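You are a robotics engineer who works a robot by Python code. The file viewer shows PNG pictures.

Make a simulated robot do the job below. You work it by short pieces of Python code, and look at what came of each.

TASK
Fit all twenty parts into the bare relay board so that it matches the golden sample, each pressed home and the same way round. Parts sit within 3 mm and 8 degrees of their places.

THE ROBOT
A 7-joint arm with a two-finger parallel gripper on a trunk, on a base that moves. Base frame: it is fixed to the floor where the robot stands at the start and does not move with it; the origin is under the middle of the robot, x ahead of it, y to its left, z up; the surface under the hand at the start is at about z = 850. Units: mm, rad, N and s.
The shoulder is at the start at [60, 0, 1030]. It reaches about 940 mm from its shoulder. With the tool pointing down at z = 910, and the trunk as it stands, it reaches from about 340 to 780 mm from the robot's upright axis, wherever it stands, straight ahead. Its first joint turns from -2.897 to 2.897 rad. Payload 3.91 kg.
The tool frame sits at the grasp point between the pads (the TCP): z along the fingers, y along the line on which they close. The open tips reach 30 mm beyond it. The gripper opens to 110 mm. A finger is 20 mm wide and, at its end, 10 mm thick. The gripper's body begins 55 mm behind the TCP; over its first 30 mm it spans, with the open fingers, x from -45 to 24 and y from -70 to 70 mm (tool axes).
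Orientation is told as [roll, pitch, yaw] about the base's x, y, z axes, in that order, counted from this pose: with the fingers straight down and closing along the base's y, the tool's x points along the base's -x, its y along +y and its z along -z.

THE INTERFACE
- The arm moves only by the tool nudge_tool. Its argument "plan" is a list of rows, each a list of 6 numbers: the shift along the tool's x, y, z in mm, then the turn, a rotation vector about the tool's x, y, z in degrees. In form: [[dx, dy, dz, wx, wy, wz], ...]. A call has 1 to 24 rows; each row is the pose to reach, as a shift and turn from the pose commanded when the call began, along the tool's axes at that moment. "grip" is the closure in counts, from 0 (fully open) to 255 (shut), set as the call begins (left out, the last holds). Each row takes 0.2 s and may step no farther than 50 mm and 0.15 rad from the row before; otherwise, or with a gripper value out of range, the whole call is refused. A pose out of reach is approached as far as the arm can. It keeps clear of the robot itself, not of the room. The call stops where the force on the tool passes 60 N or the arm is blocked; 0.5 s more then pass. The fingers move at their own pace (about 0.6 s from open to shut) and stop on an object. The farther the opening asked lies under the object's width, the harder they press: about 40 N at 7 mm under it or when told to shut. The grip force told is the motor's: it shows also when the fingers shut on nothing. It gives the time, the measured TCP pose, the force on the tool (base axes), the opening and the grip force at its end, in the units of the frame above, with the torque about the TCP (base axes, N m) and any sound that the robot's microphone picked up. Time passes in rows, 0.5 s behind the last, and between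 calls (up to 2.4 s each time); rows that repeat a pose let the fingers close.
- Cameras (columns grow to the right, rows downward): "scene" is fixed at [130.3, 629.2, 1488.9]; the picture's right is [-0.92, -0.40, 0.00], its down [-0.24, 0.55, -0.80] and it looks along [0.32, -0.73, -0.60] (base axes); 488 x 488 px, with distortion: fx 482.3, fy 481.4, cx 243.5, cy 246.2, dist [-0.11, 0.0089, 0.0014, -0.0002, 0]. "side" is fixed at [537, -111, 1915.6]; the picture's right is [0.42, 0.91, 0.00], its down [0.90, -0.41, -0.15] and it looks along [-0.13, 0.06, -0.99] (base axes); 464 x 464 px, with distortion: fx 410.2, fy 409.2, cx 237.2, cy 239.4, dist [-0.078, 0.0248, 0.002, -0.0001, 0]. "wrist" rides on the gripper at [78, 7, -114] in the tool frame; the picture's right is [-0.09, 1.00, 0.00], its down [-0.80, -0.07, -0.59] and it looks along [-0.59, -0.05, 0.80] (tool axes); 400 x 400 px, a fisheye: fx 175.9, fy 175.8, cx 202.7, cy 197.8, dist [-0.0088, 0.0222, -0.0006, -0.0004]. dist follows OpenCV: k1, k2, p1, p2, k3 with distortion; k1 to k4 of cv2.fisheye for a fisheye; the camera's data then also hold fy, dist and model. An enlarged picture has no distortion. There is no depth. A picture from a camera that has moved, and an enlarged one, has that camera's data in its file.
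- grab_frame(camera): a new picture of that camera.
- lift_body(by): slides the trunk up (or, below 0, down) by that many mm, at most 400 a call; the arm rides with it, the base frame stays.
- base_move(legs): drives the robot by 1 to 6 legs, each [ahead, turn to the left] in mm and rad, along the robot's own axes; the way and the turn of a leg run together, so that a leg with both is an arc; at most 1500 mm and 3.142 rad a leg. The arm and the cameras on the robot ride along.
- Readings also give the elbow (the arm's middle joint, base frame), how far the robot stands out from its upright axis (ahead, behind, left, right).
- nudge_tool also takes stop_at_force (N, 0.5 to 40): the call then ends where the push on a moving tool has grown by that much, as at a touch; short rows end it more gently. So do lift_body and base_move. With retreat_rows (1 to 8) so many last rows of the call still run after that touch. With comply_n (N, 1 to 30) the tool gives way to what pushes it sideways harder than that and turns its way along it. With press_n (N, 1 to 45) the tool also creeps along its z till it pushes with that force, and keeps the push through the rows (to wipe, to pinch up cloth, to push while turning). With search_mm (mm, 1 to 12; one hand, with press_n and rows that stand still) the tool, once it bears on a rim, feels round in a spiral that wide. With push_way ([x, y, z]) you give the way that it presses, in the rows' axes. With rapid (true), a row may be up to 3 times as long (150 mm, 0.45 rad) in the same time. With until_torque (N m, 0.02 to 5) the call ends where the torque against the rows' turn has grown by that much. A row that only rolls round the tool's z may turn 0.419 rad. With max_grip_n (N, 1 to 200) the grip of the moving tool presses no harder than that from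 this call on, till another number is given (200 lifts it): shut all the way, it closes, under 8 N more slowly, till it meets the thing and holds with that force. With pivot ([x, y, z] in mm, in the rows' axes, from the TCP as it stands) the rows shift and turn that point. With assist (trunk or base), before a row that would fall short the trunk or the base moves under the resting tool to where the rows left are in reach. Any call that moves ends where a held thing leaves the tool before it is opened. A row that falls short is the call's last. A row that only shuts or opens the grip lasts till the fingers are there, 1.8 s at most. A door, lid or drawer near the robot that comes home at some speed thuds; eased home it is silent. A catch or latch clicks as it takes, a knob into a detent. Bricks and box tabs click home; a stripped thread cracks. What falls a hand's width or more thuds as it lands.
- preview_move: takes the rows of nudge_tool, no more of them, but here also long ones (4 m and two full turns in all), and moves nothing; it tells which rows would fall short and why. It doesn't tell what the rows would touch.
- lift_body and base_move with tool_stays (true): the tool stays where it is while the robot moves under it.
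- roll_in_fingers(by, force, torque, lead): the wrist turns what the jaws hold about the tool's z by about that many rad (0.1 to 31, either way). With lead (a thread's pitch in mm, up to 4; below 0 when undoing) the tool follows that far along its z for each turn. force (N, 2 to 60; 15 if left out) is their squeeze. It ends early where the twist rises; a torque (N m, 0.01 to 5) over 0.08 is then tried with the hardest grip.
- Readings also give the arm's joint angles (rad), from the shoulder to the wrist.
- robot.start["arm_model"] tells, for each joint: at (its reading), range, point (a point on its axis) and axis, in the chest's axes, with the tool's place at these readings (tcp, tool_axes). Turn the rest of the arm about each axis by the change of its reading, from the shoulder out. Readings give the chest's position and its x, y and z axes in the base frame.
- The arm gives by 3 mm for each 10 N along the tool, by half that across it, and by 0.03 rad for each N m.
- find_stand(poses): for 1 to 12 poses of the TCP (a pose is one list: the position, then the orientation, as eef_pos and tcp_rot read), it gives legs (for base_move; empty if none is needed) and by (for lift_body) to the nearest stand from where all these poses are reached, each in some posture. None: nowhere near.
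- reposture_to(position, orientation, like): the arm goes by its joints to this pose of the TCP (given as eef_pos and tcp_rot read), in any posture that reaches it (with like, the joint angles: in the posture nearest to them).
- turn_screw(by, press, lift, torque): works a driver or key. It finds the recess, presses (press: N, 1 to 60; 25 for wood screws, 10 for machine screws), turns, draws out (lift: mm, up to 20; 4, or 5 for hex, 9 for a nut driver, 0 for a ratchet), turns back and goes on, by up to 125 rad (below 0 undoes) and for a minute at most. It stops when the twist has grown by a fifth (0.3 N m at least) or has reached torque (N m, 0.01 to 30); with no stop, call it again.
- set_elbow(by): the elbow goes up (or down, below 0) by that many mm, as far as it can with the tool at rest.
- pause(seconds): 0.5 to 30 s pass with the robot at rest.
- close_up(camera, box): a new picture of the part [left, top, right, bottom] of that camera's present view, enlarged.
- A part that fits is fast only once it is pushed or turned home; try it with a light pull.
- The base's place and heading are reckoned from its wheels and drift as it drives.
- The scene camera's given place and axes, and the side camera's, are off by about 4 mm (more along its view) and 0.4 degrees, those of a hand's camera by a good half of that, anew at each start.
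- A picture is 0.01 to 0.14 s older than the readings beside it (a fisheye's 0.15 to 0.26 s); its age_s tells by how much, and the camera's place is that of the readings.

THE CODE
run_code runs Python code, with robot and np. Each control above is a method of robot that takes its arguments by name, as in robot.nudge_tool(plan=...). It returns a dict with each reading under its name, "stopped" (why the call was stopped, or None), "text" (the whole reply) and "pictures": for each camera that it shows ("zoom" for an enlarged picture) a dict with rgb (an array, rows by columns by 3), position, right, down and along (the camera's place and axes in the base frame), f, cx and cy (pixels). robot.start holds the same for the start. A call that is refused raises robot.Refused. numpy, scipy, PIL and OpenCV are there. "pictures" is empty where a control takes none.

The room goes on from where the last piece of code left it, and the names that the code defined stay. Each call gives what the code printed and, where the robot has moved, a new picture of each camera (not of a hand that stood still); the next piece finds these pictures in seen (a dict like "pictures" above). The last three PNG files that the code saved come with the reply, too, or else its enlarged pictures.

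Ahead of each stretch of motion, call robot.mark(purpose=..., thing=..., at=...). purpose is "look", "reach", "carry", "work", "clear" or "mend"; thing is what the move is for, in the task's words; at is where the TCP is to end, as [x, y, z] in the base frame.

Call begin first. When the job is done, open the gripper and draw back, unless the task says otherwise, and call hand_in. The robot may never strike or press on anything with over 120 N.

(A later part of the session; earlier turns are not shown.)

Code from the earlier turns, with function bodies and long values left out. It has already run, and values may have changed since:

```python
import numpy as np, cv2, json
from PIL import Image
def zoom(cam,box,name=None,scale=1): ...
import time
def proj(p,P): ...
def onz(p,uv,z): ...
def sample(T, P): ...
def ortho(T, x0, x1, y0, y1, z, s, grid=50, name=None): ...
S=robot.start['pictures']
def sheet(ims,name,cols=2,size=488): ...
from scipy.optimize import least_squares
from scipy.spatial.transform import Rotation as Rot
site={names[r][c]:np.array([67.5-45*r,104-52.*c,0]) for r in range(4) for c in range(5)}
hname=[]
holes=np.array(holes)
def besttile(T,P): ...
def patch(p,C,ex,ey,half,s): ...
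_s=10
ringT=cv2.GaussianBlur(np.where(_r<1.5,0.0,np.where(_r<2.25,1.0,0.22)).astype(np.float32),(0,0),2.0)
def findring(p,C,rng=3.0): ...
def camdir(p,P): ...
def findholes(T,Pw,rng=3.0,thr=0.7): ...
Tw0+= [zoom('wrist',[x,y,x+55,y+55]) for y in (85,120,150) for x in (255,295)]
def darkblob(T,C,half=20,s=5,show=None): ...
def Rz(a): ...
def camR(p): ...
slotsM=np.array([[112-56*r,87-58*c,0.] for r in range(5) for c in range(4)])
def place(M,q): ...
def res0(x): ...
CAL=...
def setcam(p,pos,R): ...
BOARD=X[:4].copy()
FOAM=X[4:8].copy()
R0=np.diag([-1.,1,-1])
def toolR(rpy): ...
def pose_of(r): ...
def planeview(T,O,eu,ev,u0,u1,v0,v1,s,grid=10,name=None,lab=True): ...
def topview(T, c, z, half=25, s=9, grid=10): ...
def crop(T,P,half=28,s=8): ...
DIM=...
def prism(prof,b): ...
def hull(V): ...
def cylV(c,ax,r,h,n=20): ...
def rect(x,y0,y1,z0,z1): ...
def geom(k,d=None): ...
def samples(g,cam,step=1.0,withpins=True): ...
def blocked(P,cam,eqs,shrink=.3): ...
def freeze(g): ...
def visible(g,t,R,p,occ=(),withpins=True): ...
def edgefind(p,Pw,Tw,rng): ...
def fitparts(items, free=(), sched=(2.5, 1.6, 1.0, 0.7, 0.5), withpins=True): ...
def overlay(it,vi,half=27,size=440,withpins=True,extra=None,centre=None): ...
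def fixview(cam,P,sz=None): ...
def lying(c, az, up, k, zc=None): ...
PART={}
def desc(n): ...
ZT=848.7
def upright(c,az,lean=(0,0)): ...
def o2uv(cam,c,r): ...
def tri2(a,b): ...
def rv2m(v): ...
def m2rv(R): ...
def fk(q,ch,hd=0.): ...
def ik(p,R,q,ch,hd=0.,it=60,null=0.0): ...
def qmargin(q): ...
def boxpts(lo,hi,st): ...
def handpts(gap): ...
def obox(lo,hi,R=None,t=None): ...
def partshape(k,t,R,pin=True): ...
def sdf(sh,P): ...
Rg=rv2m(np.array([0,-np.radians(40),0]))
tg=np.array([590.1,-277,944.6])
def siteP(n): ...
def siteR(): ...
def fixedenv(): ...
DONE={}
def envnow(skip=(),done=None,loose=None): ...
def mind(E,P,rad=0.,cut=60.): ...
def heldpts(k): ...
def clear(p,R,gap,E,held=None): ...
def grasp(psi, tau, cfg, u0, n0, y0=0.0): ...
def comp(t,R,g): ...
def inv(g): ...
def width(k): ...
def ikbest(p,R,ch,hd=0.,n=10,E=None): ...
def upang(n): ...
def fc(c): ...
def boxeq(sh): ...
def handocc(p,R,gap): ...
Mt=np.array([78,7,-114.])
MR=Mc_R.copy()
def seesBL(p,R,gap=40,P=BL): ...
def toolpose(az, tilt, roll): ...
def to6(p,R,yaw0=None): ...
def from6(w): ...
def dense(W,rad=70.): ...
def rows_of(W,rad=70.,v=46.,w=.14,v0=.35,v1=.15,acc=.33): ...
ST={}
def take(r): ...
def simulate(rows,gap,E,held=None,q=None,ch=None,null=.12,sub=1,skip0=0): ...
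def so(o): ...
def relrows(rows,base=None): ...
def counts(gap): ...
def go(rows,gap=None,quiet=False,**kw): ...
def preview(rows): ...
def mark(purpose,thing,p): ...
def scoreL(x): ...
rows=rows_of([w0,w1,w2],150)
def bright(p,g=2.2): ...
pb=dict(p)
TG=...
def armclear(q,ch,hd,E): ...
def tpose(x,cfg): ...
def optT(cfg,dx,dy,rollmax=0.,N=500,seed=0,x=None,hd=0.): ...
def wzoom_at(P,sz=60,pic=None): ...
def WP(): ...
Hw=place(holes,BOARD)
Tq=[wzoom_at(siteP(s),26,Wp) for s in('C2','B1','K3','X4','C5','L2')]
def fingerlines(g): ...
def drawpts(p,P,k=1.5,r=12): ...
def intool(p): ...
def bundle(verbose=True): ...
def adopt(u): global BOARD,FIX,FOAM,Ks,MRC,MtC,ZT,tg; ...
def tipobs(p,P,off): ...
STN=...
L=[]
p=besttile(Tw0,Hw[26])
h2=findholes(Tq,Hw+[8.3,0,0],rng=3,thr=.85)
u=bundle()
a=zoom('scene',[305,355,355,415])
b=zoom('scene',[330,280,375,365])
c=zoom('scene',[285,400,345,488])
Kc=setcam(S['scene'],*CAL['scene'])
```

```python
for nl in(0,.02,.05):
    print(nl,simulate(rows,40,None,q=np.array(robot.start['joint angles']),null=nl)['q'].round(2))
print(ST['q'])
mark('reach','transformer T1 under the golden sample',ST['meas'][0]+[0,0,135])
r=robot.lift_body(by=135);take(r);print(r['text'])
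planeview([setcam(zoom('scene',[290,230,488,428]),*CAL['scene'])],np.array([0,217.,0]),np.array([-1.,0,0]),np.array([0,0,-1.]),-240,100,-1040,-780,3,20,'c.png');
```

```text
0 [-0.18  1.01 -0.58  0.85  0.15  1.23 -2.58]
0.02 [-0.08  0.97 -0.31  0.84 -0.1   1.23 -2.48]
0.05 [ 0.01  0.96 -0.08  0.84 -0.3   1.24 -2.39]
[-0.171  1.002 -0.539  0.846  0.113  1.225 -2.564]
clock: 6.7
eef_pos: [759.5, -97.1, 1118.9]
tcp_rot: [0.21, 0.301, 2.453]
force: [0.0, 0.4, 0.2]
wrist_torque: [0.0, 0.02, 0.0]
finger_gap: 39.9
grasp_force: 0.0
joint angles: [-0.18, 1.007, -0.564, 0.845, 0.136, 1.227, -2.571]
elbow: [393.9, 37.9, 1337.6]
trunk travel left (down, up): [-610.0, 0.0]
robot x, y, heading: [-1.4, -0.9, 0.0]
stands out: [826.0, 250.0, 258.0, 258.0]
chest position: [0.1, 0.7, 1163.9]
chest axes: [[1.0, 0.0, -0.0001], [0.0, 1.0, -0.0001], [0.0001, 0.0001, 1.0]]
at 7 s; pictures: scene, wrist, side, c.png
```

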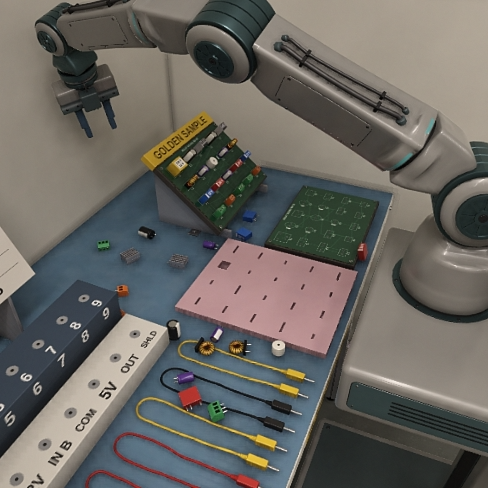

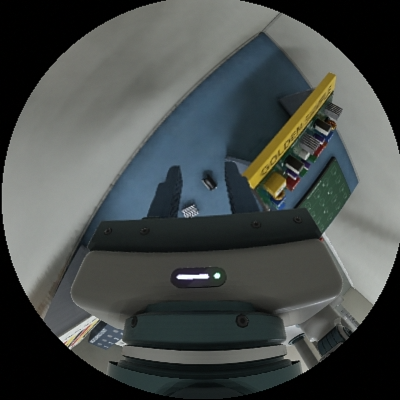

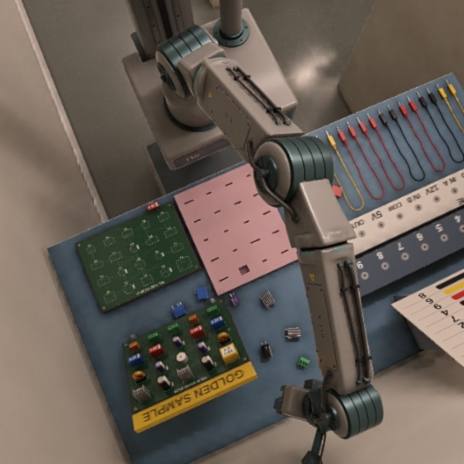

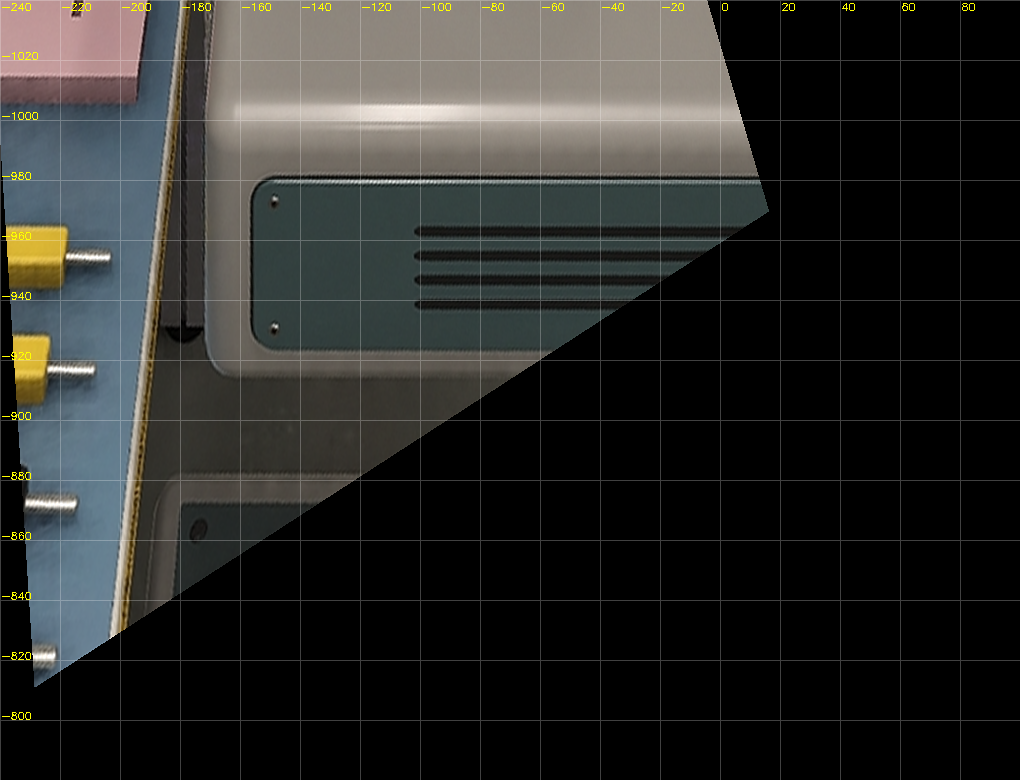

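```python
ST['cmd']=(ST['cmd'][0]+[0,0,135],ST['cmd'][1])
r=robot.base_move(legs=[[240,0]],tool_stays=True);take(r);print(r['text'])
```

```text
clock: 12.4
eef_pos: [763.6, -97.0, 1118.8]
tcp_rot: [0.21, 0.301, 2.455]
force: [-0.1, 0.4, -1.0]
wrist_torque: [0.02, -0.02, 0.03]
finger_gap: 39.9
grasp_force: 0.2
joint angles: [-0.569, 0.41, -0.766, 1.979, -0.087, 0.716, -2.494]
elbow: [466.6, 71.7, 1503.2]
trunk travel left (down, up): [-610.0, 0.0]
robot x, y, heading: [246.4, 0.7, -0.003]
stands out: [585.0, 250.0, 258.0, 258.0]
chest position: [242.5, -1.2, 1164.0]
chest axes: [[1.0, 0.0003, -0.0002], [-0.0003, 1.0, -0.0003], [0.0002, 0.0003, 1.0]]
at 12 s; pictures: scene, wrist, side
```

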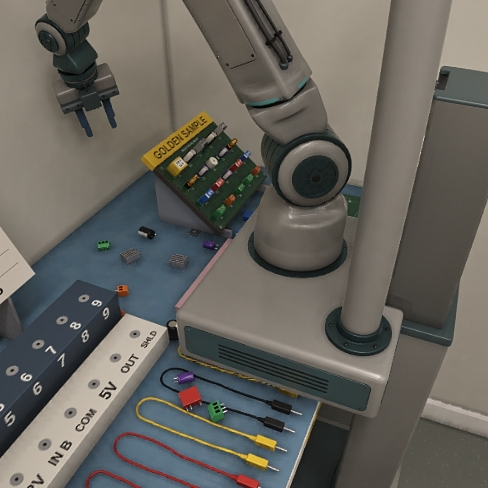

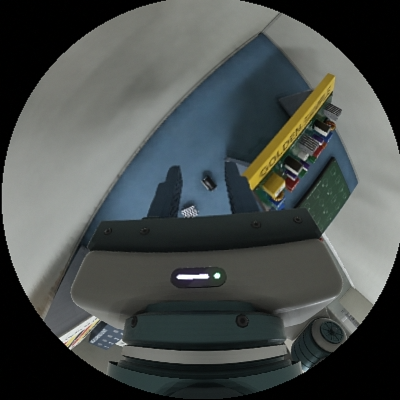

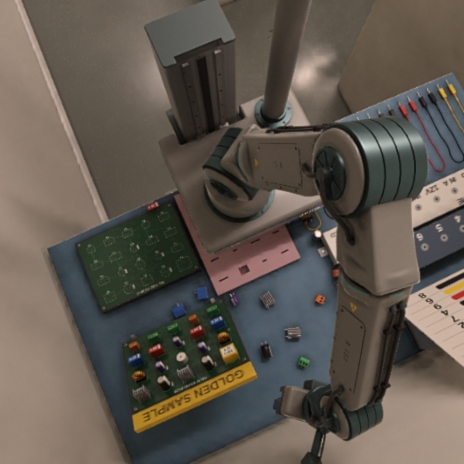

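```python
lib=r'''
def simulate(rows,gap,E,held=None,q=None,ch=None,null=0.,sub=1,skip0=0):
    q=ST['q'] if q is None else q;ch=ST['ch'] if ch is None else ch;o=dict(err=0,mar=9,jm=0,dq=0,f=(99,None,0),b=(99,None,0),h=(99,None,0),a=(999,None,0));Q=[]
    for i,(p,R) in enumerate(rows):
        q2,e=ik(p,R,q,ch,ST['hd'],24,null);o['dq']=max(o['dq'],abs(q2-q).max());q=q2;Q.append(q);o['err']=max(o['err'],e);m=qmargin(q)
        if m.min()<o['mar']: o['mar']=m.min();o['jm']=(int(m.argmin())+1,i)
        if E is not None and i>=skip0:
            c=clear(p,R,gap,E,held)
            for key,cc in zip('fbh',c):
                if cc[0]<o[key][0]: o[key]=(cc[0],cc[1],i)
            cc=armclear(q,ch,ST['hd'],E)
            if cc[0]<o['a'][0]: o['a']=(cc[0],cc[1],i)
    o['q']=q;o['Q']=Q;o['n']=len(rows);return o
def shapeeq(sh): return boxeq(sh) if sh[0]=='b' else boxeq(('b',sh[1],sh[2],sh[3]*[.95,.95,1]))
def occluders(p,R,gap,held=None,skip=()):
    E=envnow(skip);L=[shapeeq(s) for n,v in E.items() if n not in('table','wallB','wallR','wallL','board','foam','leads') for s in v]+handocc(p,R,gap)
    if held: L+=[shapeeq(s) for s in partshape(held[0],*comp(p,R,held[1:]))]
    ch=ST['ch'];return L+[boxeq(obox(ch+[-120,-127,-252],ch+[172,217,-158]))]
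def handocc(p,R,gap):
    L=[obox([-24,-55,-100],[24,55,-55],R,p),obox([-36,-36,-170],[36,36,-100],R,p),obox([-45,-18,-98],[-24,18,-55],R,p)]
    for s in(1,-1):
        for th,z0,z1 in((10,0,30),(15,-55,0)):
            y=sorted([s*gap/2,s*(gap/2+th)]);L.append(obox([-10,y[0],z0],[10,y[1],z1],R,p))
    return [boxeq(s) for s in L]
OFF=[np.zeros(3),np.eye(3)]   # world = OFF o reading
def camguess(wp):
    R=camR(wp)@MR.T;p=wp['position']-R@Mt;p=OFF[1]@p+OFF[0];R=OFF[1]@R;return p,R
def wcam(pic,p,R): return setcam(pic,p+R@MtC,R@MRC)
def cover(wc,P,sz=56,maxn=6):
    uv=proj(wc,P);left=np.ones(len(P),bool);T=[]
    while left.any() and len(T)<maxn:
        U=uv[left];h=sz/2-5;cs=np.vstack([U+[a*h,b*h] for a in(-.9,0,.9) for b in(-.9,0,.9)])
        cnt=(abs(cs[:,None]-U[None]).max(2)<h).sum(1);c=cs[cnt.argmax()];m=abs(U-c).max(1)<h
        if m.sum()<2 and T: break
        c=(U[m].min(0)+U[m].max(0))/2;e=int(min(sz,max(30,(U[m].max(0)-U[m].min(0)).max()+16)));x,y=np.clip(c-e/2,0,400-e).astype(int)
        z=zoom('wrist',[x,y,x+e,y+e]);left&=~(abs(uv-c).max(1)<h)
        if z['f']>330: T.append(z)
    return T
def ringmap(p,C,rng):
    im,g=patch(p,C,np.array([1.,0,0]),np.array([0,1.,0]),rng+2.9,_s);return cv2.matchTemplate(im[...,0].astype(np.float32),ringT,cv2.TM_CCOEFF_NORMED)
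def pnp(obs,p,R,sp=3.,sr=.01):
    # obs: (world points, camera directions, sigma)
    def f(x):
        Rt=rv2m(x[3:])@R;pos=p+x[:3]+Rt@MtC;r=[x[:3]/sp,x[3:]/sr]
        for P,D,sg in obs:
            Q=(P-pos)@(Rt@MRC);r.append(((Q-D*np.linalg.norm(Q,axis=1)[:,None])/sg).ravel())
        return np.concatenate(r)
    s=least_squares(f,np.zeros(6),x_scale=[1,1,1,.01,.01,.01],loss='soft_l1',f_scale=2.);sd=np.sqrt(np.diag(np.linalg.inv(s.jac.T@s.jac)))
    return p+s.x[:3],rv2m(s.x[3:])@R,np.sqrt(np.mean(s.fun[6:]**2)),sd
def localize(held=None,rng=6.,foam=False,sp=3.,sr=.01,maxn=6,skip=(),log=True,near=None):
    wp=WP();p,R=camguess(wp);wc=wcam(wp,p,R);O=occluders(p,R,ST['gap'],held,skip);Hw=place(holes,BOARD);obs=[];st=dict(base=BASE,ch=ST['ch'],pc=wp['position'],Rc=camR(wp),eef=ST['meas'])
    def vis(P,r):
        d=camdir(wc,P);m=d[:,2]>np.cos(np.radians(61))
        for o in([r,0,0],[-r,0,0],[0,r,0],[0,-r,0]): m&=~blocked(P+o+[0,0,.3],wc['position'],O,-.5)
        return m
    idx=np.where(vis(Hw,3.))[0];idx=np.array([i for i in idx if hname[i] not in DONE],int);msg=''
    if len(idx)>=3:
        T=cover(wc,Hw[idx],maxn=maxn);Tc=[wcam(t,p,R) for t in T];M=[ringmap(t,Hw[i],rng) for i in idx for t in[besttile(Tc,Hw[i])] if t is not None]
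        if M:
            m=cv2.GaussianBlur(np.mean([cv2.dilate(a,np.ones((7,7)))**3 for a in M],0),(0,0),3);i,j=np.unravel_index(m.argmax(),m.shape);sh=np.array([i-m.shape[0]//2,j-m.shape[1]//2,0])/_s
            h={int(idx[k]):v for k,v in findholes(Tc,Hw[idx]+sh,2.6,.8).items()}
            if len(h)>=3:
                p1,R1,_,_=pnp([(Hw[list(h)],np.array([v[1] for v in h.values()]),.15)],p,R,sp,sr)
                h={int(idx[k]):v for k,v in findholes([wcam(t,p1,R1) for t in T],Hw[idx],1.2,.8).items()}
                if len(h)>=3:
                    sg=max(.06,np.linalg.norm(Hw[list(h)]-wc['position'],axis=1).mean()/3000)
                    obs.append((Hw[list(h)],np.array([v[1] for v in h.values()]),sg));st['H']=h;st['sg']=sg;msg+=f'holes {len(h)}/{len(idx)} '
    if foam:
        Sw=place(slotsM,FOAM);idx=[i for i in np.where(vis(Sw,9.))[0] if i!=2]
        if len(idx)>=2:
            T=cover(wc,Sw[idx],70,4);Tc=[wcam(t,p,R) for t in T];h={int(i):o for i in idx for o in[darkblob(Tc,Sw[i],18)] if o is not None and abs(o[3]-4.4)<.8 and abs(o[2]-SLOTL[i])<1}
            if len(h)>=2: obs.append((Sw[list(h)],np.array([v[1] for v in h.values()]),.15));st['F']=h;msg+=f'slots {len(h)}/{len(idx)} '
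    ST['wp']=wp
    if not obs: ST['true']=(p,R);print('no landmarks; guess',p.round(1));return p,R
    p1,R1,rms,sd=pnp(obs,p,R,sp,sr)
    print(f"loc {msg}rms={rms:.2f} true={p1.round(2)} -guess={(p1-p).round(2)} {np.degrees(m2rv(R1@R.T)).round(2)} -cmd={(p1-ST['cmd'][0]).round(2)} {np.degrees(m2rv(R1@ST['cmd'][1].T)).round(2)} sd={sd[:3].round(2)}")
    if log: STN.append(st)
    ST['true']=(p1,R1);return p1,R1
SLOTL=[19.4,11.9,0,26.1,19.4,26.2,11.9,22.2,22.2,14.2,11.9,11.9,26.2,20.2,16.2,19.4,11.9,20.1,14.3,26.3]
'''
open('lib5.py','w').write(lib);exec(lib)
BASE=1
t=time.time();pt,Rt=localize(rng=14,sp=6,sr=.005);print(time.time()-t)
g=ST['gap'];sheet([drawpts(fixview(c,pt+10*Rt[:,2],56),fingerlines(g)@Rt.T+pt) for c in('scene','side')],'a.png',2,560)
```

```text
loc holes 30/30 rms=0.16 true=[ 762.14  -99.3  1118.95] -guess=[-2.06 -2.35 -0.35] [-0.01 -0.08 -0.12] -cmd=[ 2.14 -1.3  -1.05] [ 0.1  -0.24 -0.41] sd=[0.46 0.57 0.81]
2.3249404430389404
at 12 s; pictures: a.png
```

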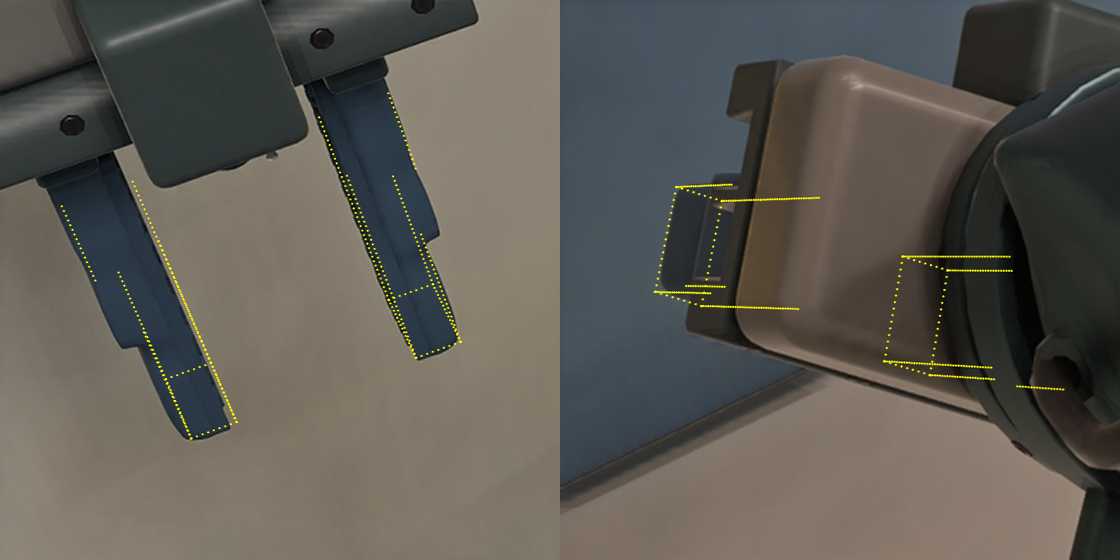

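```python
def setoff():
    wp=ST['wp'];R=camR(wp)@MR.T;p=wp['position']-R@Mt;pt,Rt=ST['true'];OFF[1]=Rz(m2rv(Rt@R.T)[2]);OFF[0]=pt-OFF[1]@p
setoff();ST['cmd']=ST['true'];print(OFF[0])
ET=envnow(['T']);ET2={k:v for k,v in ET.items() if k in('table','wallB','wallR','gold','goldparts','wedge','CB_a','X3_a','U_b')}
T=PART['T'];print(T['t'],np.degrees(np.arctan2(T['R'][1,1],T['R'][0,1])))
for az in(12,15,18,21,24):
    for tau in(55,57,59,61,63):
        p,R=tpose([az,tau,9,7,0],'F');print(az,tau,fc(clear(p,R,44,ET2)),end=' | ')
    print()
```

```text
[-1.866 -0.79  -0.345]
[ 591.707 -337.709  855.899] 11.798318596106249
12 55 7.8:table 4.9:wedge | 12 57 7.6:table 5.4:wedge | 12 59 7.4:table 3.5:table | 12 61 7.3:table -2.5:table | 12 63 7.1:table -8.4:table | 
15 55 7.8:table 8.7:gold | 15 57 7.6:table 9.4:table | 15 59 7.4:table 3.5:table | 15 61 7.3:table -2.5:table | 15 63 7.1:table -8.4:table | 
18 55 7.8:table 7.6:gold | 18 57 7.6:table 9.4:table | 18 59 7.4:table 3.5:table | 18 61 7.3:table -2.5:table | 18 63 7.1:table -8.4:table | 
21 55 7.8:table 6.5:gold | 21 57 7.6:table 9.4:table | 21 59 7.4:table 3.5:table | 21 61 7.3:table -2.5:table | 21 63 7.1:table -8.4:table | 
24 55 7.8:table 5.2:gold | 24 57 7.6:table 8.2:gold | 24 59 7.4:table 3.5:table | 24 61 7.3:table -2.5:table | 24 63 7.1:table -8.4:table |
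at 12 s; pictures: none, as the robot has not moved
```

```python
def optpath(W,freeidx,gap,E,held=None,N=300,rad=60.,q=None,sig=(12,12,10,.06,.06,.12),want=(14,16,14,22),seed=0,coarse=1.6,ch=None,skipend=0):
    rs=np.random.RandomState(seed);W=[np.array(w,float) for w in W]
    def sc(W):
        rows=rows_of(W,rad,v=30*coarse,w=.09*coarse,v0=1.7,v1=1.7);qq=ST['q'] if q is None else q;c=0;m=[99,99,99,99];mar=9
        for i,(p,R) in enumerate(rows):
            qq,e=ik(p,R,qq,ST['ch'] if ch is None else ch,ST['hd'],16);c+=5*e*(e>1);mar=min(mar,qmargin(qq).min())
            if i>=len(rows)-skipend: continue
            cl=list(clear(p,R,gap,E,held));cl+=[(99,None)]*(3-len(cl));cl.append(armclear(qq,ST['ch'] if ch is None else ch,ST['hd'],E))
            for j in range(4): c+=max(0,want[j]-cl[j][0])**2*.1;m[j]=min(m[j],cl[j][0])
        L=sum(np.linalg.norm((b-a)*[1,1,1,300,300,300]) for a,b in zip(W,W[1:]))
        return c+L*.01+100*max(0,.2-mar),m,mar
    b=sc(W)
    for it in range(N):
        V=[w.copy() for w in W];i=freeidx[rs.randint(len(freeidx))];V[i]+=rs.randn(6)*sig*rs.rand()*1.5*(rs.rand(6)<.6);s=sc(V)
        if s[0]<b[0]: W,b=V,s
    print('opt',round(b[0],1),np.round(b[1],1),round(b[2],2));return W
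def tippose(tip,az,tau,roll=None):
    R=toolpose(az,tau,az if roll is None else roll);return np.array(tip,float)-30*R[:,2],R
GT=tpose([17,56.5,9.5,7,0],'F')
w0=to6(*ST['cmd']);print(w0)
wE=to6(*tippose([640,-318,872],25,58),yaw0=w0[5]-5.2)
w1=to6(*tippose([755,-150,1050],95,35,120),yaw0=w0[5]-3.5)
w2=to6(*tippose([760,-220,900],88,52),yaw0=w0[5]-4.0)
w3=to6(*tippose([690,-280,880],55,58),yaw0=w0[5]-4.6)
t=time.time();W=optpath([w0,w1,w2,w3,wE],[1,2,3],46,ET2|{'T':partshape('T',T['t'],T['R'])},N=500);print(time.time()-t)
for w in W: print(w.round(2),(from6(w)[0]-205*from6(w)[1][:,2]).round())
rows=rows_of(W,60,v=35);o=simulate(rows,46,envnow());print(so(o))
```

```text
[ 764.5   -107.934 1095.611   -0.353   -0.096    2.418]
opt 251.3 [ 12.8  -6.2  99.  -15.9] 0.23
167.5304410457611
[ 764.5  -107.93 1095.61   -0.35   -0.1     2.42] [ 743.  -29. 1310.]
[ 794.99 -199.64 1081.28   -0.44   -0.19   -1.46] [ 752. -102. 1285.]
[ 771.4  -277.36  892.42   -0.89    0.04   -2.04] [ 779.  -98. 1036.]
[ 643.79 -339.13  874.85   -0.59    0.68   -2.57] [ 779. -221. 1018.]
[ 643.84 -316.21  874.65   -0.43    0.92   -2.71] [ 821. -234.  997.]
n=42 err=0.3 mar=0.23(2, 41) dq=0.18 f=12.7:table@38 b=-6.2:wallB@41 a=-15.9:wallB@41 q=[-0.31  1.83 -1.43  1.47  0.8   1.43  1.67]
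at 12 s; pictures: none, as the robot has not moved
```

```python
def wristpose(w,az,tau,roll=None):
    R=toolpose(az,tau,az if roll is None else roll);return np.array(w,float)+205*R[:,2],R
def chain(poses,w0,dirs=None):
    W=[w0]
    for i,P in enumerate(poses): W.append(to6(*P,yaw0=W[-1][5]+(dirs[i] if dirs else 0)))
    return W
poses=[wristpose([760,-20,1200],95,35,130),wristpose([785,-50,1040],90,52),wristpose([790,-120,1008],65,56),wristpose([792,-170,1002],48,57),wristpose([792,-215,1000],35,57)]
W=chain(poses,w0,[-3.2,0,0,0,0]);ET3=ET2|{'T':partshape('T',T['t'],T['R'])}
rows=rows_of(W,50,v=35);o=simulate(rows,56,ET3);print(so(o))
rows2=rows_of(chain([wristpose([790,-250,997],25,57),GT],W[-1]),30,v=8,w=.04)
o2=simulate(rows2,56,ET3,q=o['q']);print(so(o2))
for (p,R),q in list(zip(rows,o['Q']))[8::2]+list(zip(rows2,o2['Q']))[::2]: print((p+30*R[:,2]).round(),fc(list(clear(p,R,56,ET3))+[armclear(q,ST['ch'],0,ET3)]),q.round(2),fk(q,ST['ch'])[2][3].round())
a=zoom('scene',[20,205,100,285]);b=zoom('side',[350,350,427,427])
sheet([bright(a,1.2),bright(b,1.4)],'a.png',2,450)
```

```text
n=38 err=0.3 mar=0.17(2, 37) dq=0.17 f=14.1:T@37 b=5.8:wedge@32 a=11.1:wallB@35 q=[-0.4   1.89 -1.47  1.62  0.9   1.28  1.48]
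n=11 err=0.1 mar=0.17(2, 0) dq=0.02 f=8.2:table@10 b=9.9:gold@10 a=1.7:gold@10 q=[-0.24  1.88 -1.47  1.52  0.88  1.48  1.64]
[ 767. -125. 1063.] 45.8:wallB 33.8:wallB 59.0:wallB [-0.76  0.63 -1.05  1.99  0.19  0.65 -1.6 ] [ 498.  139. 1461.]
[ 768. -129. 1055.] 46.6:gold 33.3:wallB 56.1:wallB [-0.79  0.69 -1.11  2.    0.28  0.64 -1.39] [ 507.  157. 1445.]
[ 768. -132. 1048.] 47.0:gold 37.4:wallB 53.2:wallB [-0.82  0.77 -1.16  2.    0.38  0.64 -1.19] [ 516.  175. 1428.]
[ 769. -136. 1041.] 51.9:gold 43.2:wallB 50.4:wallB [-0.84  0.84 -1.21  2.    0.49  0.64 -0.99] [ 524.  192. 1408.]
[ 770. -140. 1034.] 57.6:gold 43.3:wallB 47.7:wallB [-0.85  0.91 -1.26  2.    0.59  0.66 -0.79] [ 532.  207. 1387.]
[ 770. -144. 1027.] 59.4:gold 43.1:wallB 45.2:wallB [-0.87  0.99 -1.3   2.    0.68  0.67 -0.58] [ 539.  222. 1364.]
[ 771. -148. 1020.] 48.4:gold 40.4:wallB 42.8:wallB [-0.88  1.07 -1.34  2.    0.78  0.7  -0.37] [ 546.  235. 1339.]
[ 771. -151. 1013.] 38.3:gold 34.5:wallB 40.6:wallB [-0.89  1.15 -1.37  2.    0.86  0.72 -0.14] [ 552.  246. 1314.]
[ 773. -162.  997.] 31.1:gold 26.2:wallB 36.4:wallB [-0.88  1.25 -1.39  1.99  0.95  0.73  0.09] [ 563.  254. 1277.]
[ 778. -191.  956.] 26.9:gold 14.8:gold 27.3:wallB [-0.84  1.43 -1.37  1.96  1.05  0.69  0.36] [ 582.  255. 1210.]
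[ 783. -222.  914.] 26.3:wallB 14.1:wallB 18.7:wallB [-0.81  1.63 -1.36  1.89  1.12  0.67  0.67] [ 592.  247. 1135.]
[ 755. -259.  888.] 31.0:table 16.3:wedge 13.2:wallB [-0.74  1.77 -1.39  1.82  1.09  0.78  0.97] [ 602.  221. 1083.]
[ 707. -295.  877.] 20.1:table 5.8:wedge 11.8:wallB [-0.64  1.86 -1.43  1.76  1.01  0.95  1.19] [ 617.  184. 1051.]
[ 663. -315.  874.] 16.8:table 19.4:wedge 10.6:wallB [-0.52  1.89 -1.45  1.69  0.94  1.13  1.35] [ 633.  145. 1042.]
[ 635. -326.  872.] 15.0:table 17.4:table 10.7:wallB [-0.42  1.89 -1.46  1.63  0.91  1.26  1.46] [ 646.  111. 1041.]
[ 629. -328.  872.] 13.5:T 16.4:table 11.0:wallB [-0.4   1.89 -1.47  1.62  0.9   1.29  1.49] [ 649.  103. 1041.]
[ 623. -330.  871.] 12.3:T 15.9:table 11.4:wallB [-0.37  1.89 -1.47  1.6   0.9   1.33  1.52] [ 652.   93. 1042.]
[ 615. -332.  869.] 12.2:table 14.0:gold 12.1:gold [-0.33  1.89 -1.47  1.57  0.89  1.37  1.56] [ 656.   79. 1043.]
[ 607. -334.  868.] 10.6:table 12.0:gold 10.8:gold [-0.29  1.88 -1.47  1.55  0.88  1.42  1.59] [ 659.   66. 1044.]
[ 601. -335.  866.] 8.9:table 10.4:gold 4.5:gold [-0.26  1.88 -1.47  1.53  0.88  1.46  1.63] [ 661.   54. 1045.]
[ 598. -336.  865.] 8.2:table 9.9:gold 2.5:gold [-0.24  1.88 -1.47  1.52  0.88  1.48  1.64] [ 662.   49. 1046.]
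at 12 s; pictures: a.png
```

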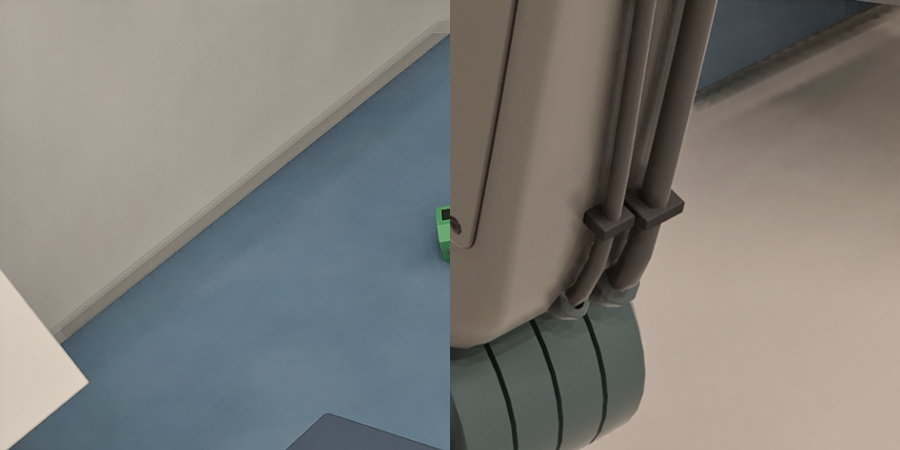

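```python
ch=ST['ch'];cands=ikbest(*GT,ch,n=40)
cands=sorted([(armclear(q,ch,0,ET3)[0],m,q) for m,q in cands if q[6]>0],key=lambda a:-a[0])
qs=cands[0][2];J=lambda q:(lambda t,R,P,A:np.vstack([np.cross(A,t-P).T/300,A.T]))(*fk(q,ch))
def swivel(q,P,d,ch,n=1):
    for _ in range(n):
        t,R,Pj,A=fk(q,ch,ST['hd']);v=np.linalg.svd(np.vstack([np.cross(A,t-Pj).T/300,A.T]))[2][-1];v*=np.sign(v[2]) if abs(v[2])>1e-3 else 1
        q,e=ik(*P,q+d*v,ch,ST['hd'],20)
    return q
poses=[wristpose([745,-15,1190],92,38),wristpose([785,-45,1040],88,52),wristpose([793,-118,1008],63,56),wristpose([793,-170,1002],47,57),wristpose([793,-215,1000],35,57)]
Wf=chain(poses[1:],to6(*poses[0],yaw0=-1.5));Wg=chain([wristpose([790,-250,997],25,57),GT],Wf[-1])
back=rows_of(Wg[::-1],30,v=8,w=.04)+rows_of(Wf[::-1],50,v=35)
for k in range(-6,9,2):
    q=swivel(qs,GT,.12*np.sign(k),ch,abs(k));o=simulate(back,56,ET3,q=q);print(k,q.round(2),fc([armclear(q,ch,0,ET3)]),fk(q,ch)[2][3].round(),so(o))
```

```text
-6 [-0.11  1.49 -1.01  1.52  0.35  1.22  2.02] 19.7:wallB [ 684.    8. 1175.] n=24 err=0.2 mar=0.51(4, 23) dq=0.12 f=5.7:gold@22 b=4.6:wedge@15 a=16.0:wallB@10 q=[-0.75  0.83 -1.01  2.05  0.04  0.49  1.45]
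-4 [-0.05  1.41 -0.89  1.52  0.21  1.19  2.12] 20.9:wallB [ 682.  -12. 1202.] n=24 err=0.1 mar=0.51(4, 23) dq=0.12 f=5.7:gold@22 b=4.6:wedge@15 a=17.8:wallB@9 q=[-0.68  0.76 -0.91  2.05 -0.18  0.5   1.64]
-2 [ 0.02  1.34 -0.77  1.52  0.06  1.17  2.24] 22.1:wallB [ 678.  -34. 1226.] n=24 err=0.2 mar=0.51(4, 23) dq=0.12 f=5.7:gold@22 b=4.6:wedge@15 a=16.0:wallB@15 q=[-0.6   0.7  -0.79  2.05 -0.38  0.52  1.82]
0 [ 0.09  1.28 -0.64  1.52 -0.08  1.18  2.34] 24.1:wallB [ 671.  -59. 1245.] n=24 err=0.2 mar=0.51(4, 23) dq=0.12 f=5.7:gold@22 b=4.6:wedge@15 a=13.3:wallB@15 q=[-0.49  0.64 -0.65  2.05 -0.56  0.57  1.98]
2 [ 0.17  1.23 -0.51  1.52 -0.22  1.19  2.45] 24.6:wallB [ 662.  -83. 1262.] n=24 err=0.2 mar=0.51(4, 23) dq=0.12 f=5.7:gold@22 b=4.6:wedge@15 a=10.9:wallB@15 q=[-0.37  0.6  -0.48  2.05 -0.73  0.62  2.11]
4 [ 0.26  1.19 -0.37  1.52 -0.35  1.22  2.55] 25.8:wallB [ 652. -110. 1274.] n=24 err=0.2 mar=0.45(7, 0) dq=0.11 f=5.7:gold@22 b=4.6:wedge@15 a=9.0:wallB@15 q=[-0.22  0.56 -0.3   2.05 -0.86  0.69  2.22]
6 [ 0.36  1.16 -0.23  1.52 -0.48  1.26  2.65] 26.4:wallB [ 639. -137. 1282.] n=24 err=0.2 mar=0.35(7, 0) dq=0.10 f=5.7:gold@22 b=4.6:wedge@15 a=7.6:wallB@15 q=[-0.05  0.55 -0.1   2.05 -0.98  0.76  2.3 ]
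8 [ 0.46  1.14 -0.08  1.52 -0.61  1.31  2.74] 25.3:wallB [ 625. -164. 1287.] n=24 err=0.2 mar=0.26(7, 0) dq=0.10 f=5.7:gold@22 b=4.6:wedge@15 a=6.6:wallB@15 q=[ 0.11  0.55  0.11  2.05 -1.07  0.84  2.37]
at 12 s; pictures: none, as the robot has not moved
```

```python
PI=wristpose([735,5,1215],95,32)
qI,e=ik(*PI,np.array([-0.64,0.72,-0.85,2.05,-0.3,0.52,1.75]),ch);print(qI,e)
jl=[fk(ST['q']+(qI-ST['q'])*s,ch)[:2] for s in np.linspace(0,1,25)]
print([fc(clear(p,R,56,ET3)) for p,R in jl[::4]])
Wf=chain([wristpose([785,-40,1045],88,52),wristpose([793,-122,1012],66,56),wristpose([793,-176,1004],47,57),wristpose([792,-215,1001],35,57)],to6(*PI,yaw0=-1.5))
Wf=optpath(Wf,[1,2,3],56,ET3,N=260,rad=50,q=qI,sig=(8,10,8,.04,.04,.08),want=(16,18,14,18),coarse=1.1)
rows=rows_of(Wf,50,v=30,w=.1);o=simulate(rows,56,envnow(),q=qI);print(so(o))
rows2=rows_of(chain([wristpose([790,-250,997],25,57),GT],Wf[-1]),30,v=8,w=.04);print(so(simulate(rows2,56,ET3,q=o['q'])))
for (p,R),q in list(zip(rows,o['Q']))[::2]: print((p+30*R[:,2]).round(),fc(list(clear(p,R,56,ET3))+[armclear(q,ST['ch'],0,ET3)]))
```

```text
[-0.642  0.611 -0.779  2.08  -0.271  0.549  1.688] 0.020489020946689692
['56.7:wallB 28.9:wallB', '50.9:wallB 40.0:wallB', '54.0:gold 40.5:wallB', '60.0:None 55.2:wallB', '48.4:gold 58.6:wallB', '21.8:gold 51.5:wallB', '12.9:gold 55.2:wallB']
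opt 8.2 [14.1 15.  99.  17.8] 0.51
n=18 err=0.2 mar=0.49(4, 0) dq=0.12 f=12.3:gold@0 b=15.1:wedge@8 a=17.6:wallB@10 q=[-0.15  1.33 -0.82  1.62  0.    0.98  2.13]
n=11 err=0.1 mar=0.70(2, 10) dq=0.02 f=8.2:table@10 b=9.9:gold@10 a=19.7:wallB@3 q=[-0.    1.36 -0.81  1.52  0.11  1.18  2.2 ]
[ 750. -124. 1007.] 12.3:gold 51.7:wallB 71.5:wallB
[ 766. -148.  969.] 23.3:gold 34.7:gold 54.9:wallB
[ 785. -179.  923.] 28.5:wallB 18.3:wallB 35.2:wallB
[ 771. -227.  898.] 32.0:wedge 20.2:wallB 24.8:wallB
[ 742. -278.  887.] 29.4:table 15.1:wedge 20.6:wallB
[ 712. -323.  877.] 18.3:table 20.0:wallB 17.1:wallB
[ 682. -331.  876.] 17.6:table 20.6:gold 19.0:wallB
[ 653. -329.  876.] 18.0:table 19.6:gold 20.4:wallB
[ 634. -328.  873.] 14.8:T 18.6:gold 19.4:wallB
at 12 s; pictures: none, as the robot has not moved
```

```python
def toread(p,R): return OFF[1].T@(p-OFF[0]),OFF[1].T@R
def rpy(R): return [float(v) for v in Rot.from_matrix(R@R0.T).as_euler('xyz')]
def show(r): print({k:r[k] for k in('clock','eef_pos','force','finger_gap','joint angles','chest position','robot x, y, heading','stopped')})
def repost(P,q):
    p,R=toread(*P);r=robot.reposture_to(position=[float(v) for v in p],orientation=rpy(R),like=[float(v) for v in q]);take(r);ST['cmd']=P;show(r);return r
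PI=wristpose([745,25,1215],95,32)
qI,e=ik(*PI,qI,ch);jl=[fk(ST['q']+(qI-ST['q'])*s,ch)[:2] for s in np.linspace(0,1,25)]
print(qI,min(min(c[0] for c in clear(p,R,56,ET3)) for p,R in jl))
mark('reach','transformer T1 under the golden sample',PI[0])
r=repost(PI,qI)
pt,Rt=localize(rng=8)
print(OFF[1]@ST['meas'][0]+OFF[0]-PI[0])
```

```text
[-0.668  0.626 -0.763  2.043 -0.254  0.59   1.71 ] 28.864918531743797
{'clock': 17.6, 'eef_pos': [755.8, -80.7, 1042.7], 'force': [-0.5, -0.7, -1.2], 'finger_gap': 39.9, 'joint angles': [-0.688, 0.635, -0.784, 2.044, -0.23, 0.583, 1.695], 'chest position': [242.2, -1.1, 1164.0], 'robot x, y, heading': [246.3, 0.7, -0.003], 'stopped': None}
loc holes 14/45 rms=0.08 true=[ 755.75  -82.56 1041.27] -guess=[1.92 0.05 0.05] [0.23 0.35 0.05] -cmd=[1.28 0.66 0.12] [ 0.23  0.05 -0.01] sd=[0.59 0.41 0.76]
[-0.7    0.192  1.204]
at 18 s; pictures: scene, wrist, side, 246_zoom.png, 247_zoom.png
```

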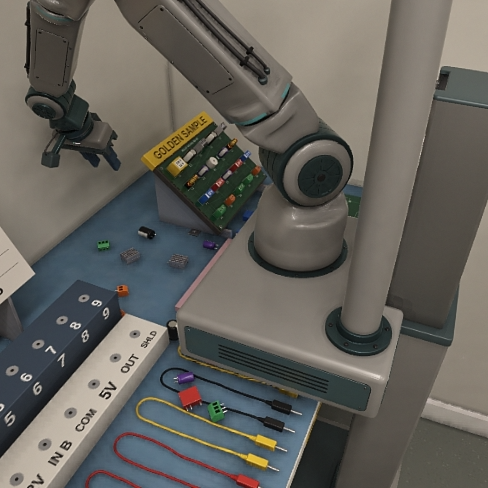

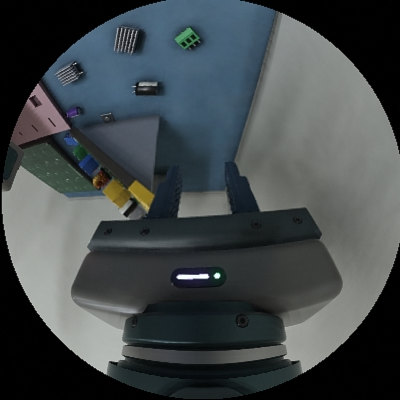

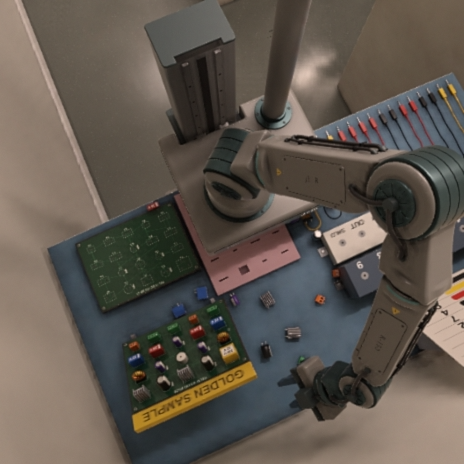

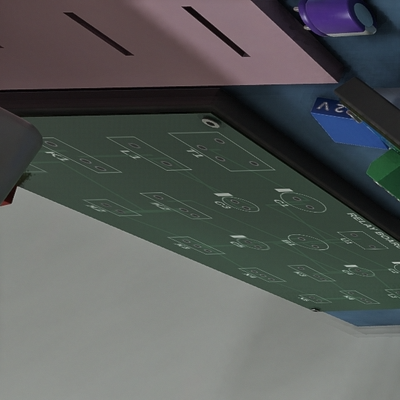

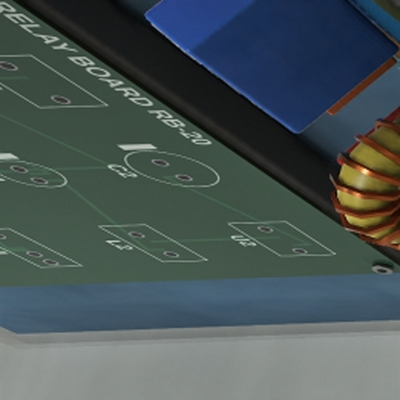

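```python
def blank(): Image.fromarray(np.zeros((4,4,3),np.uint8)).save('a.png')
Wf[0]=to6(*ST['cmd'],yaw0=Wf[1][5])
rows=rows_of(Wf,50,v=26,w=.085);o=simulate(rows,56,envnow());print(so(o))
assert min(o['f'][0],o['b'][0],o['a'][0])>12
mark('reach','transformer T1 under the golden sample',rows[-1][0])
r=go(rows,gap=56)
a=zoom('wrist',[140,90,270,220]);b=zoom('wrist',[50,90,170,210])
sheet([bright(a,1.8),bright(b,1.8)],'a.png',2,600)
```

```text
n=21 err=0.2 mar=0.53(4, 0) dq=0.10 f=14.1:T@20 b=15.1:wedge@9 a=18.0:wallB@12 q=[-0.16  1.34 -0.83  1.62  0.02  0.98  2.12]
t=22.2 pos=[ 652.5 -311.2  889.5] d=[1.3 2.4 0.2] dr=[-0.17 -0.03  0.11] F=[0.2, -0.6, 0.0] gap=56.1 gf=0.0 q=[-0.16  1.35 -0.83  1.62  0.02  0.98  2.12] ch=1167.2  {"joints allow a turn about the tool's z of": [1.571, -5.934]}
at 22 s; pictures: scene, wrist, side, a.png
```

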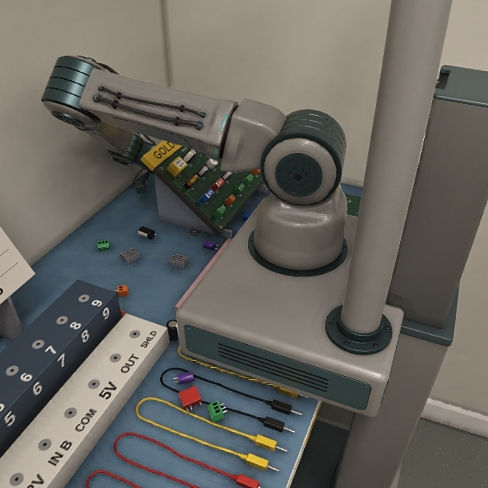

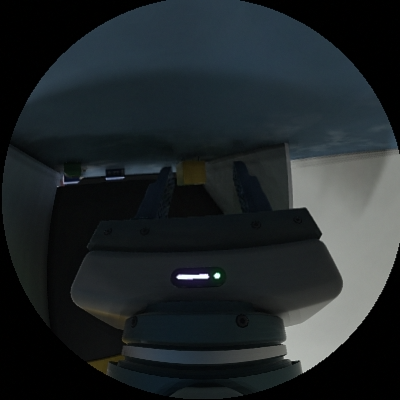

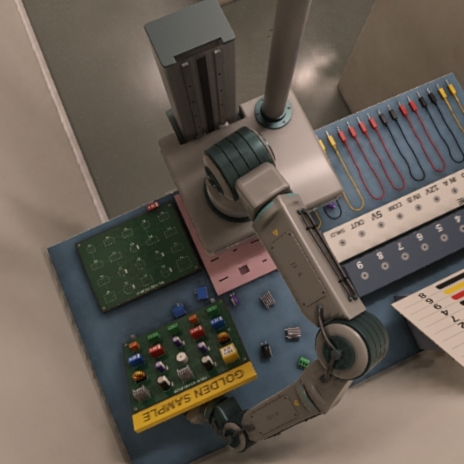

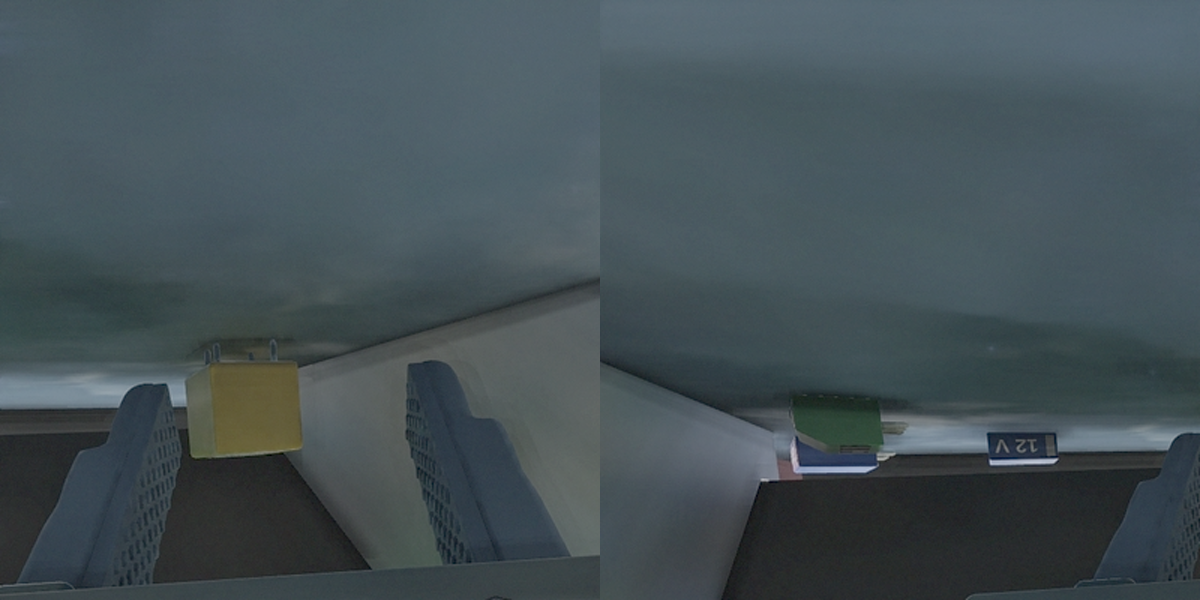

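```python
wp=WP();pg,Rgs=camguess(wp);print(pg-ST['cmd'][0],np.degrees(m2rv(Rgs@ST['cmd'][1].T)))
pe,Re=OFF[1]@ST['meas'][0]+OFF[0],OFF[1]@ST['meas'][1];print(pe-ST['cmd'][0],np.degrees(m2rv(Re@ST['cmd'][1].T)))
def avgzoom(box,n=3,g=2.0):
    Z=[zoom('wrist',box) for _ in range(n)];p=dict(Z[0]);p['rgb']=bright(np.mean([z['rgb'].astype(float) for z in Z],0),g);return p
zT=avgzoom([170,145,215,190]);zG=avgzoom([52,150,98,196]);zK=avgzoom([95,155,135,195])
pT=ST['cmd'][0]*.5+(pg+pe)*.25;RT=rv2m(m2rv(Rgs@ST['cmd'][1].T)*.25+m2rv(Re@ST['cmd'][1].T)*.25)@ST['cmd'][1]
vT=wcam(zT,pT,RT);vG=wcam(zG,pT,RT);vK=wcam(zK,pT,RT);print(vT['position'])
T['views']=[(vT,handocc(pT,RT,56))];Kb=dict(PART['KB_a'],views=[(vK,())])
sheet([overlay(T,0,30,560),vG['rgb'],overlay(Kb,0,30,560)],'a.png',3,560)
```

```text
[-0.825 -0.082  0.155] [-0.048 -0.117 -0.21 ]
[-1.166  0.296 -0.194] [-0.166 -0.035 -0.006]
[ 769.623 -237.845  886.304]
at 22 s; pictures: a.png
```

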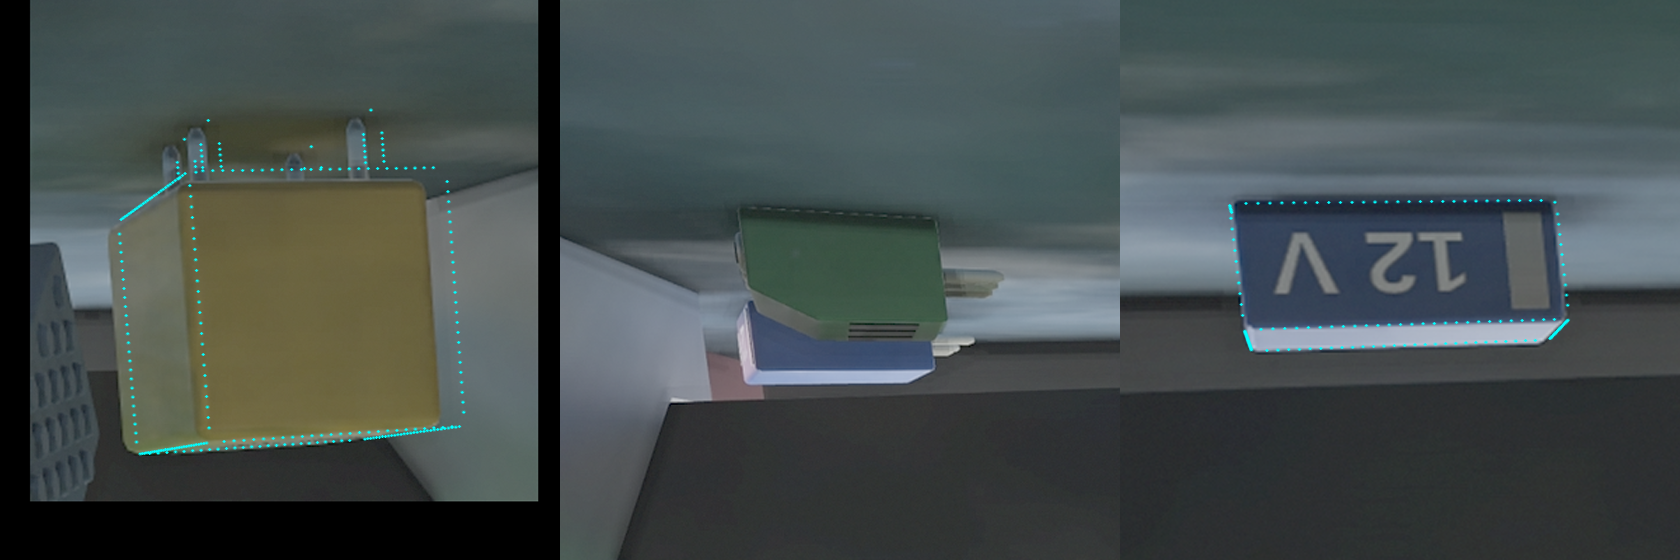

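```python
s1=STN[1];R1=s1['Rc']@MR.T;p1=s1['pc']-R1@Mt;R1=rv2m(u[5][1][3:])@R1;p1=p1+u[5][1][:3]
vT0=wcam(pb,p1,R1);vT0.pop('_g',None)
T['views']=[(vT,handocc(pT,RT,56))];T['t']=T['t']+[0,1.7,0];T['prior']=(T['t'].copy(),T['R'].copy(),np.array([4,4,1.]),np.array([.005,.005,.2]))
fitparts([T],[('T','a'),('T','b'),('T','h')],sched=(2,1.5,1,.7));print(DIM['T'],desc('T'))
T['views'].append((vT0,()));fitparts([T],[('T','a'),('T','b'),('T','h')],sched=(1.5,1,.7));print(DIM['T'],desc('T'),np.degrees(np.arctan2(T['R'][1,1],T['R'][0,1])))
c=onz(vG,np.array([[180,208],[378,216]])*400/560,ZT);print(c,np.linalg.norm(c[0]-c[1]))
d=c[0]-c[1];az=np.degrees(np.arctan2(d[1],d[0]));print(az)
```

```text
{'a': np.float64(26.74890077310607), 'b': np.float64(28.949519172913956), 'h': np.float64(26.108055028268502)} T: t=[ 588.  -337.8  856.1] az=-163.5 el=89.6 up=96.4 sd=[0.29 0.86 0.15 0.17 0.14 0.32]
{'a': np.float64(26.541609229261862), 'b': np.float64(28.254087443725396), 'h': np.float64(25.876572767754737)} T: t=[ 589.3 -337.1  856.4] az=-152.4 el=89.7 up=107.8 sd=[0.06 0.14 0.06 0.16 0.12 0.21] 9.832226754838622
[[ 580.076 -196.706  848.899]
 [ 578.684 -215.397  848.899]] 18.742290665477558
85.74184909805946
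at 22 s; pictures: none, as the robot has not moved
```

```python
t_,R_=lying((567.2,-214.5),86,180,'X3');t_[2]=ZT+7
G=dict(k='X3',t=t_,R=R_,views=[(vG,())]);G['prior']=(t_.copy(),R_.copy(),np.array([.2,10,5]),np.array([.2,.005,.005]))
fitparts([G],sched=(2,1.5,1,.7,.5));PART['X3_c']=G;print(desc('X3_c'))
TG['views']=[(fixview(c,TG['t'],50),()) for c in('side',)];TG['t']=tg+Rg@site['T1']
sheet([overlay(T,0,24,500),overlay(T,1,26,500),overlay(G,0,20,500),overlay(TG,0,30,500)],'a.png',2,500)
```

```text
X3_c: t=[ 565.3 -215.1  855.7] az=91.2 el=-0.4 up=-179.9 sd=[0.11 0.79 0.19 0.54 0.22 0.21]
at 22 s; pictures: a.png
```

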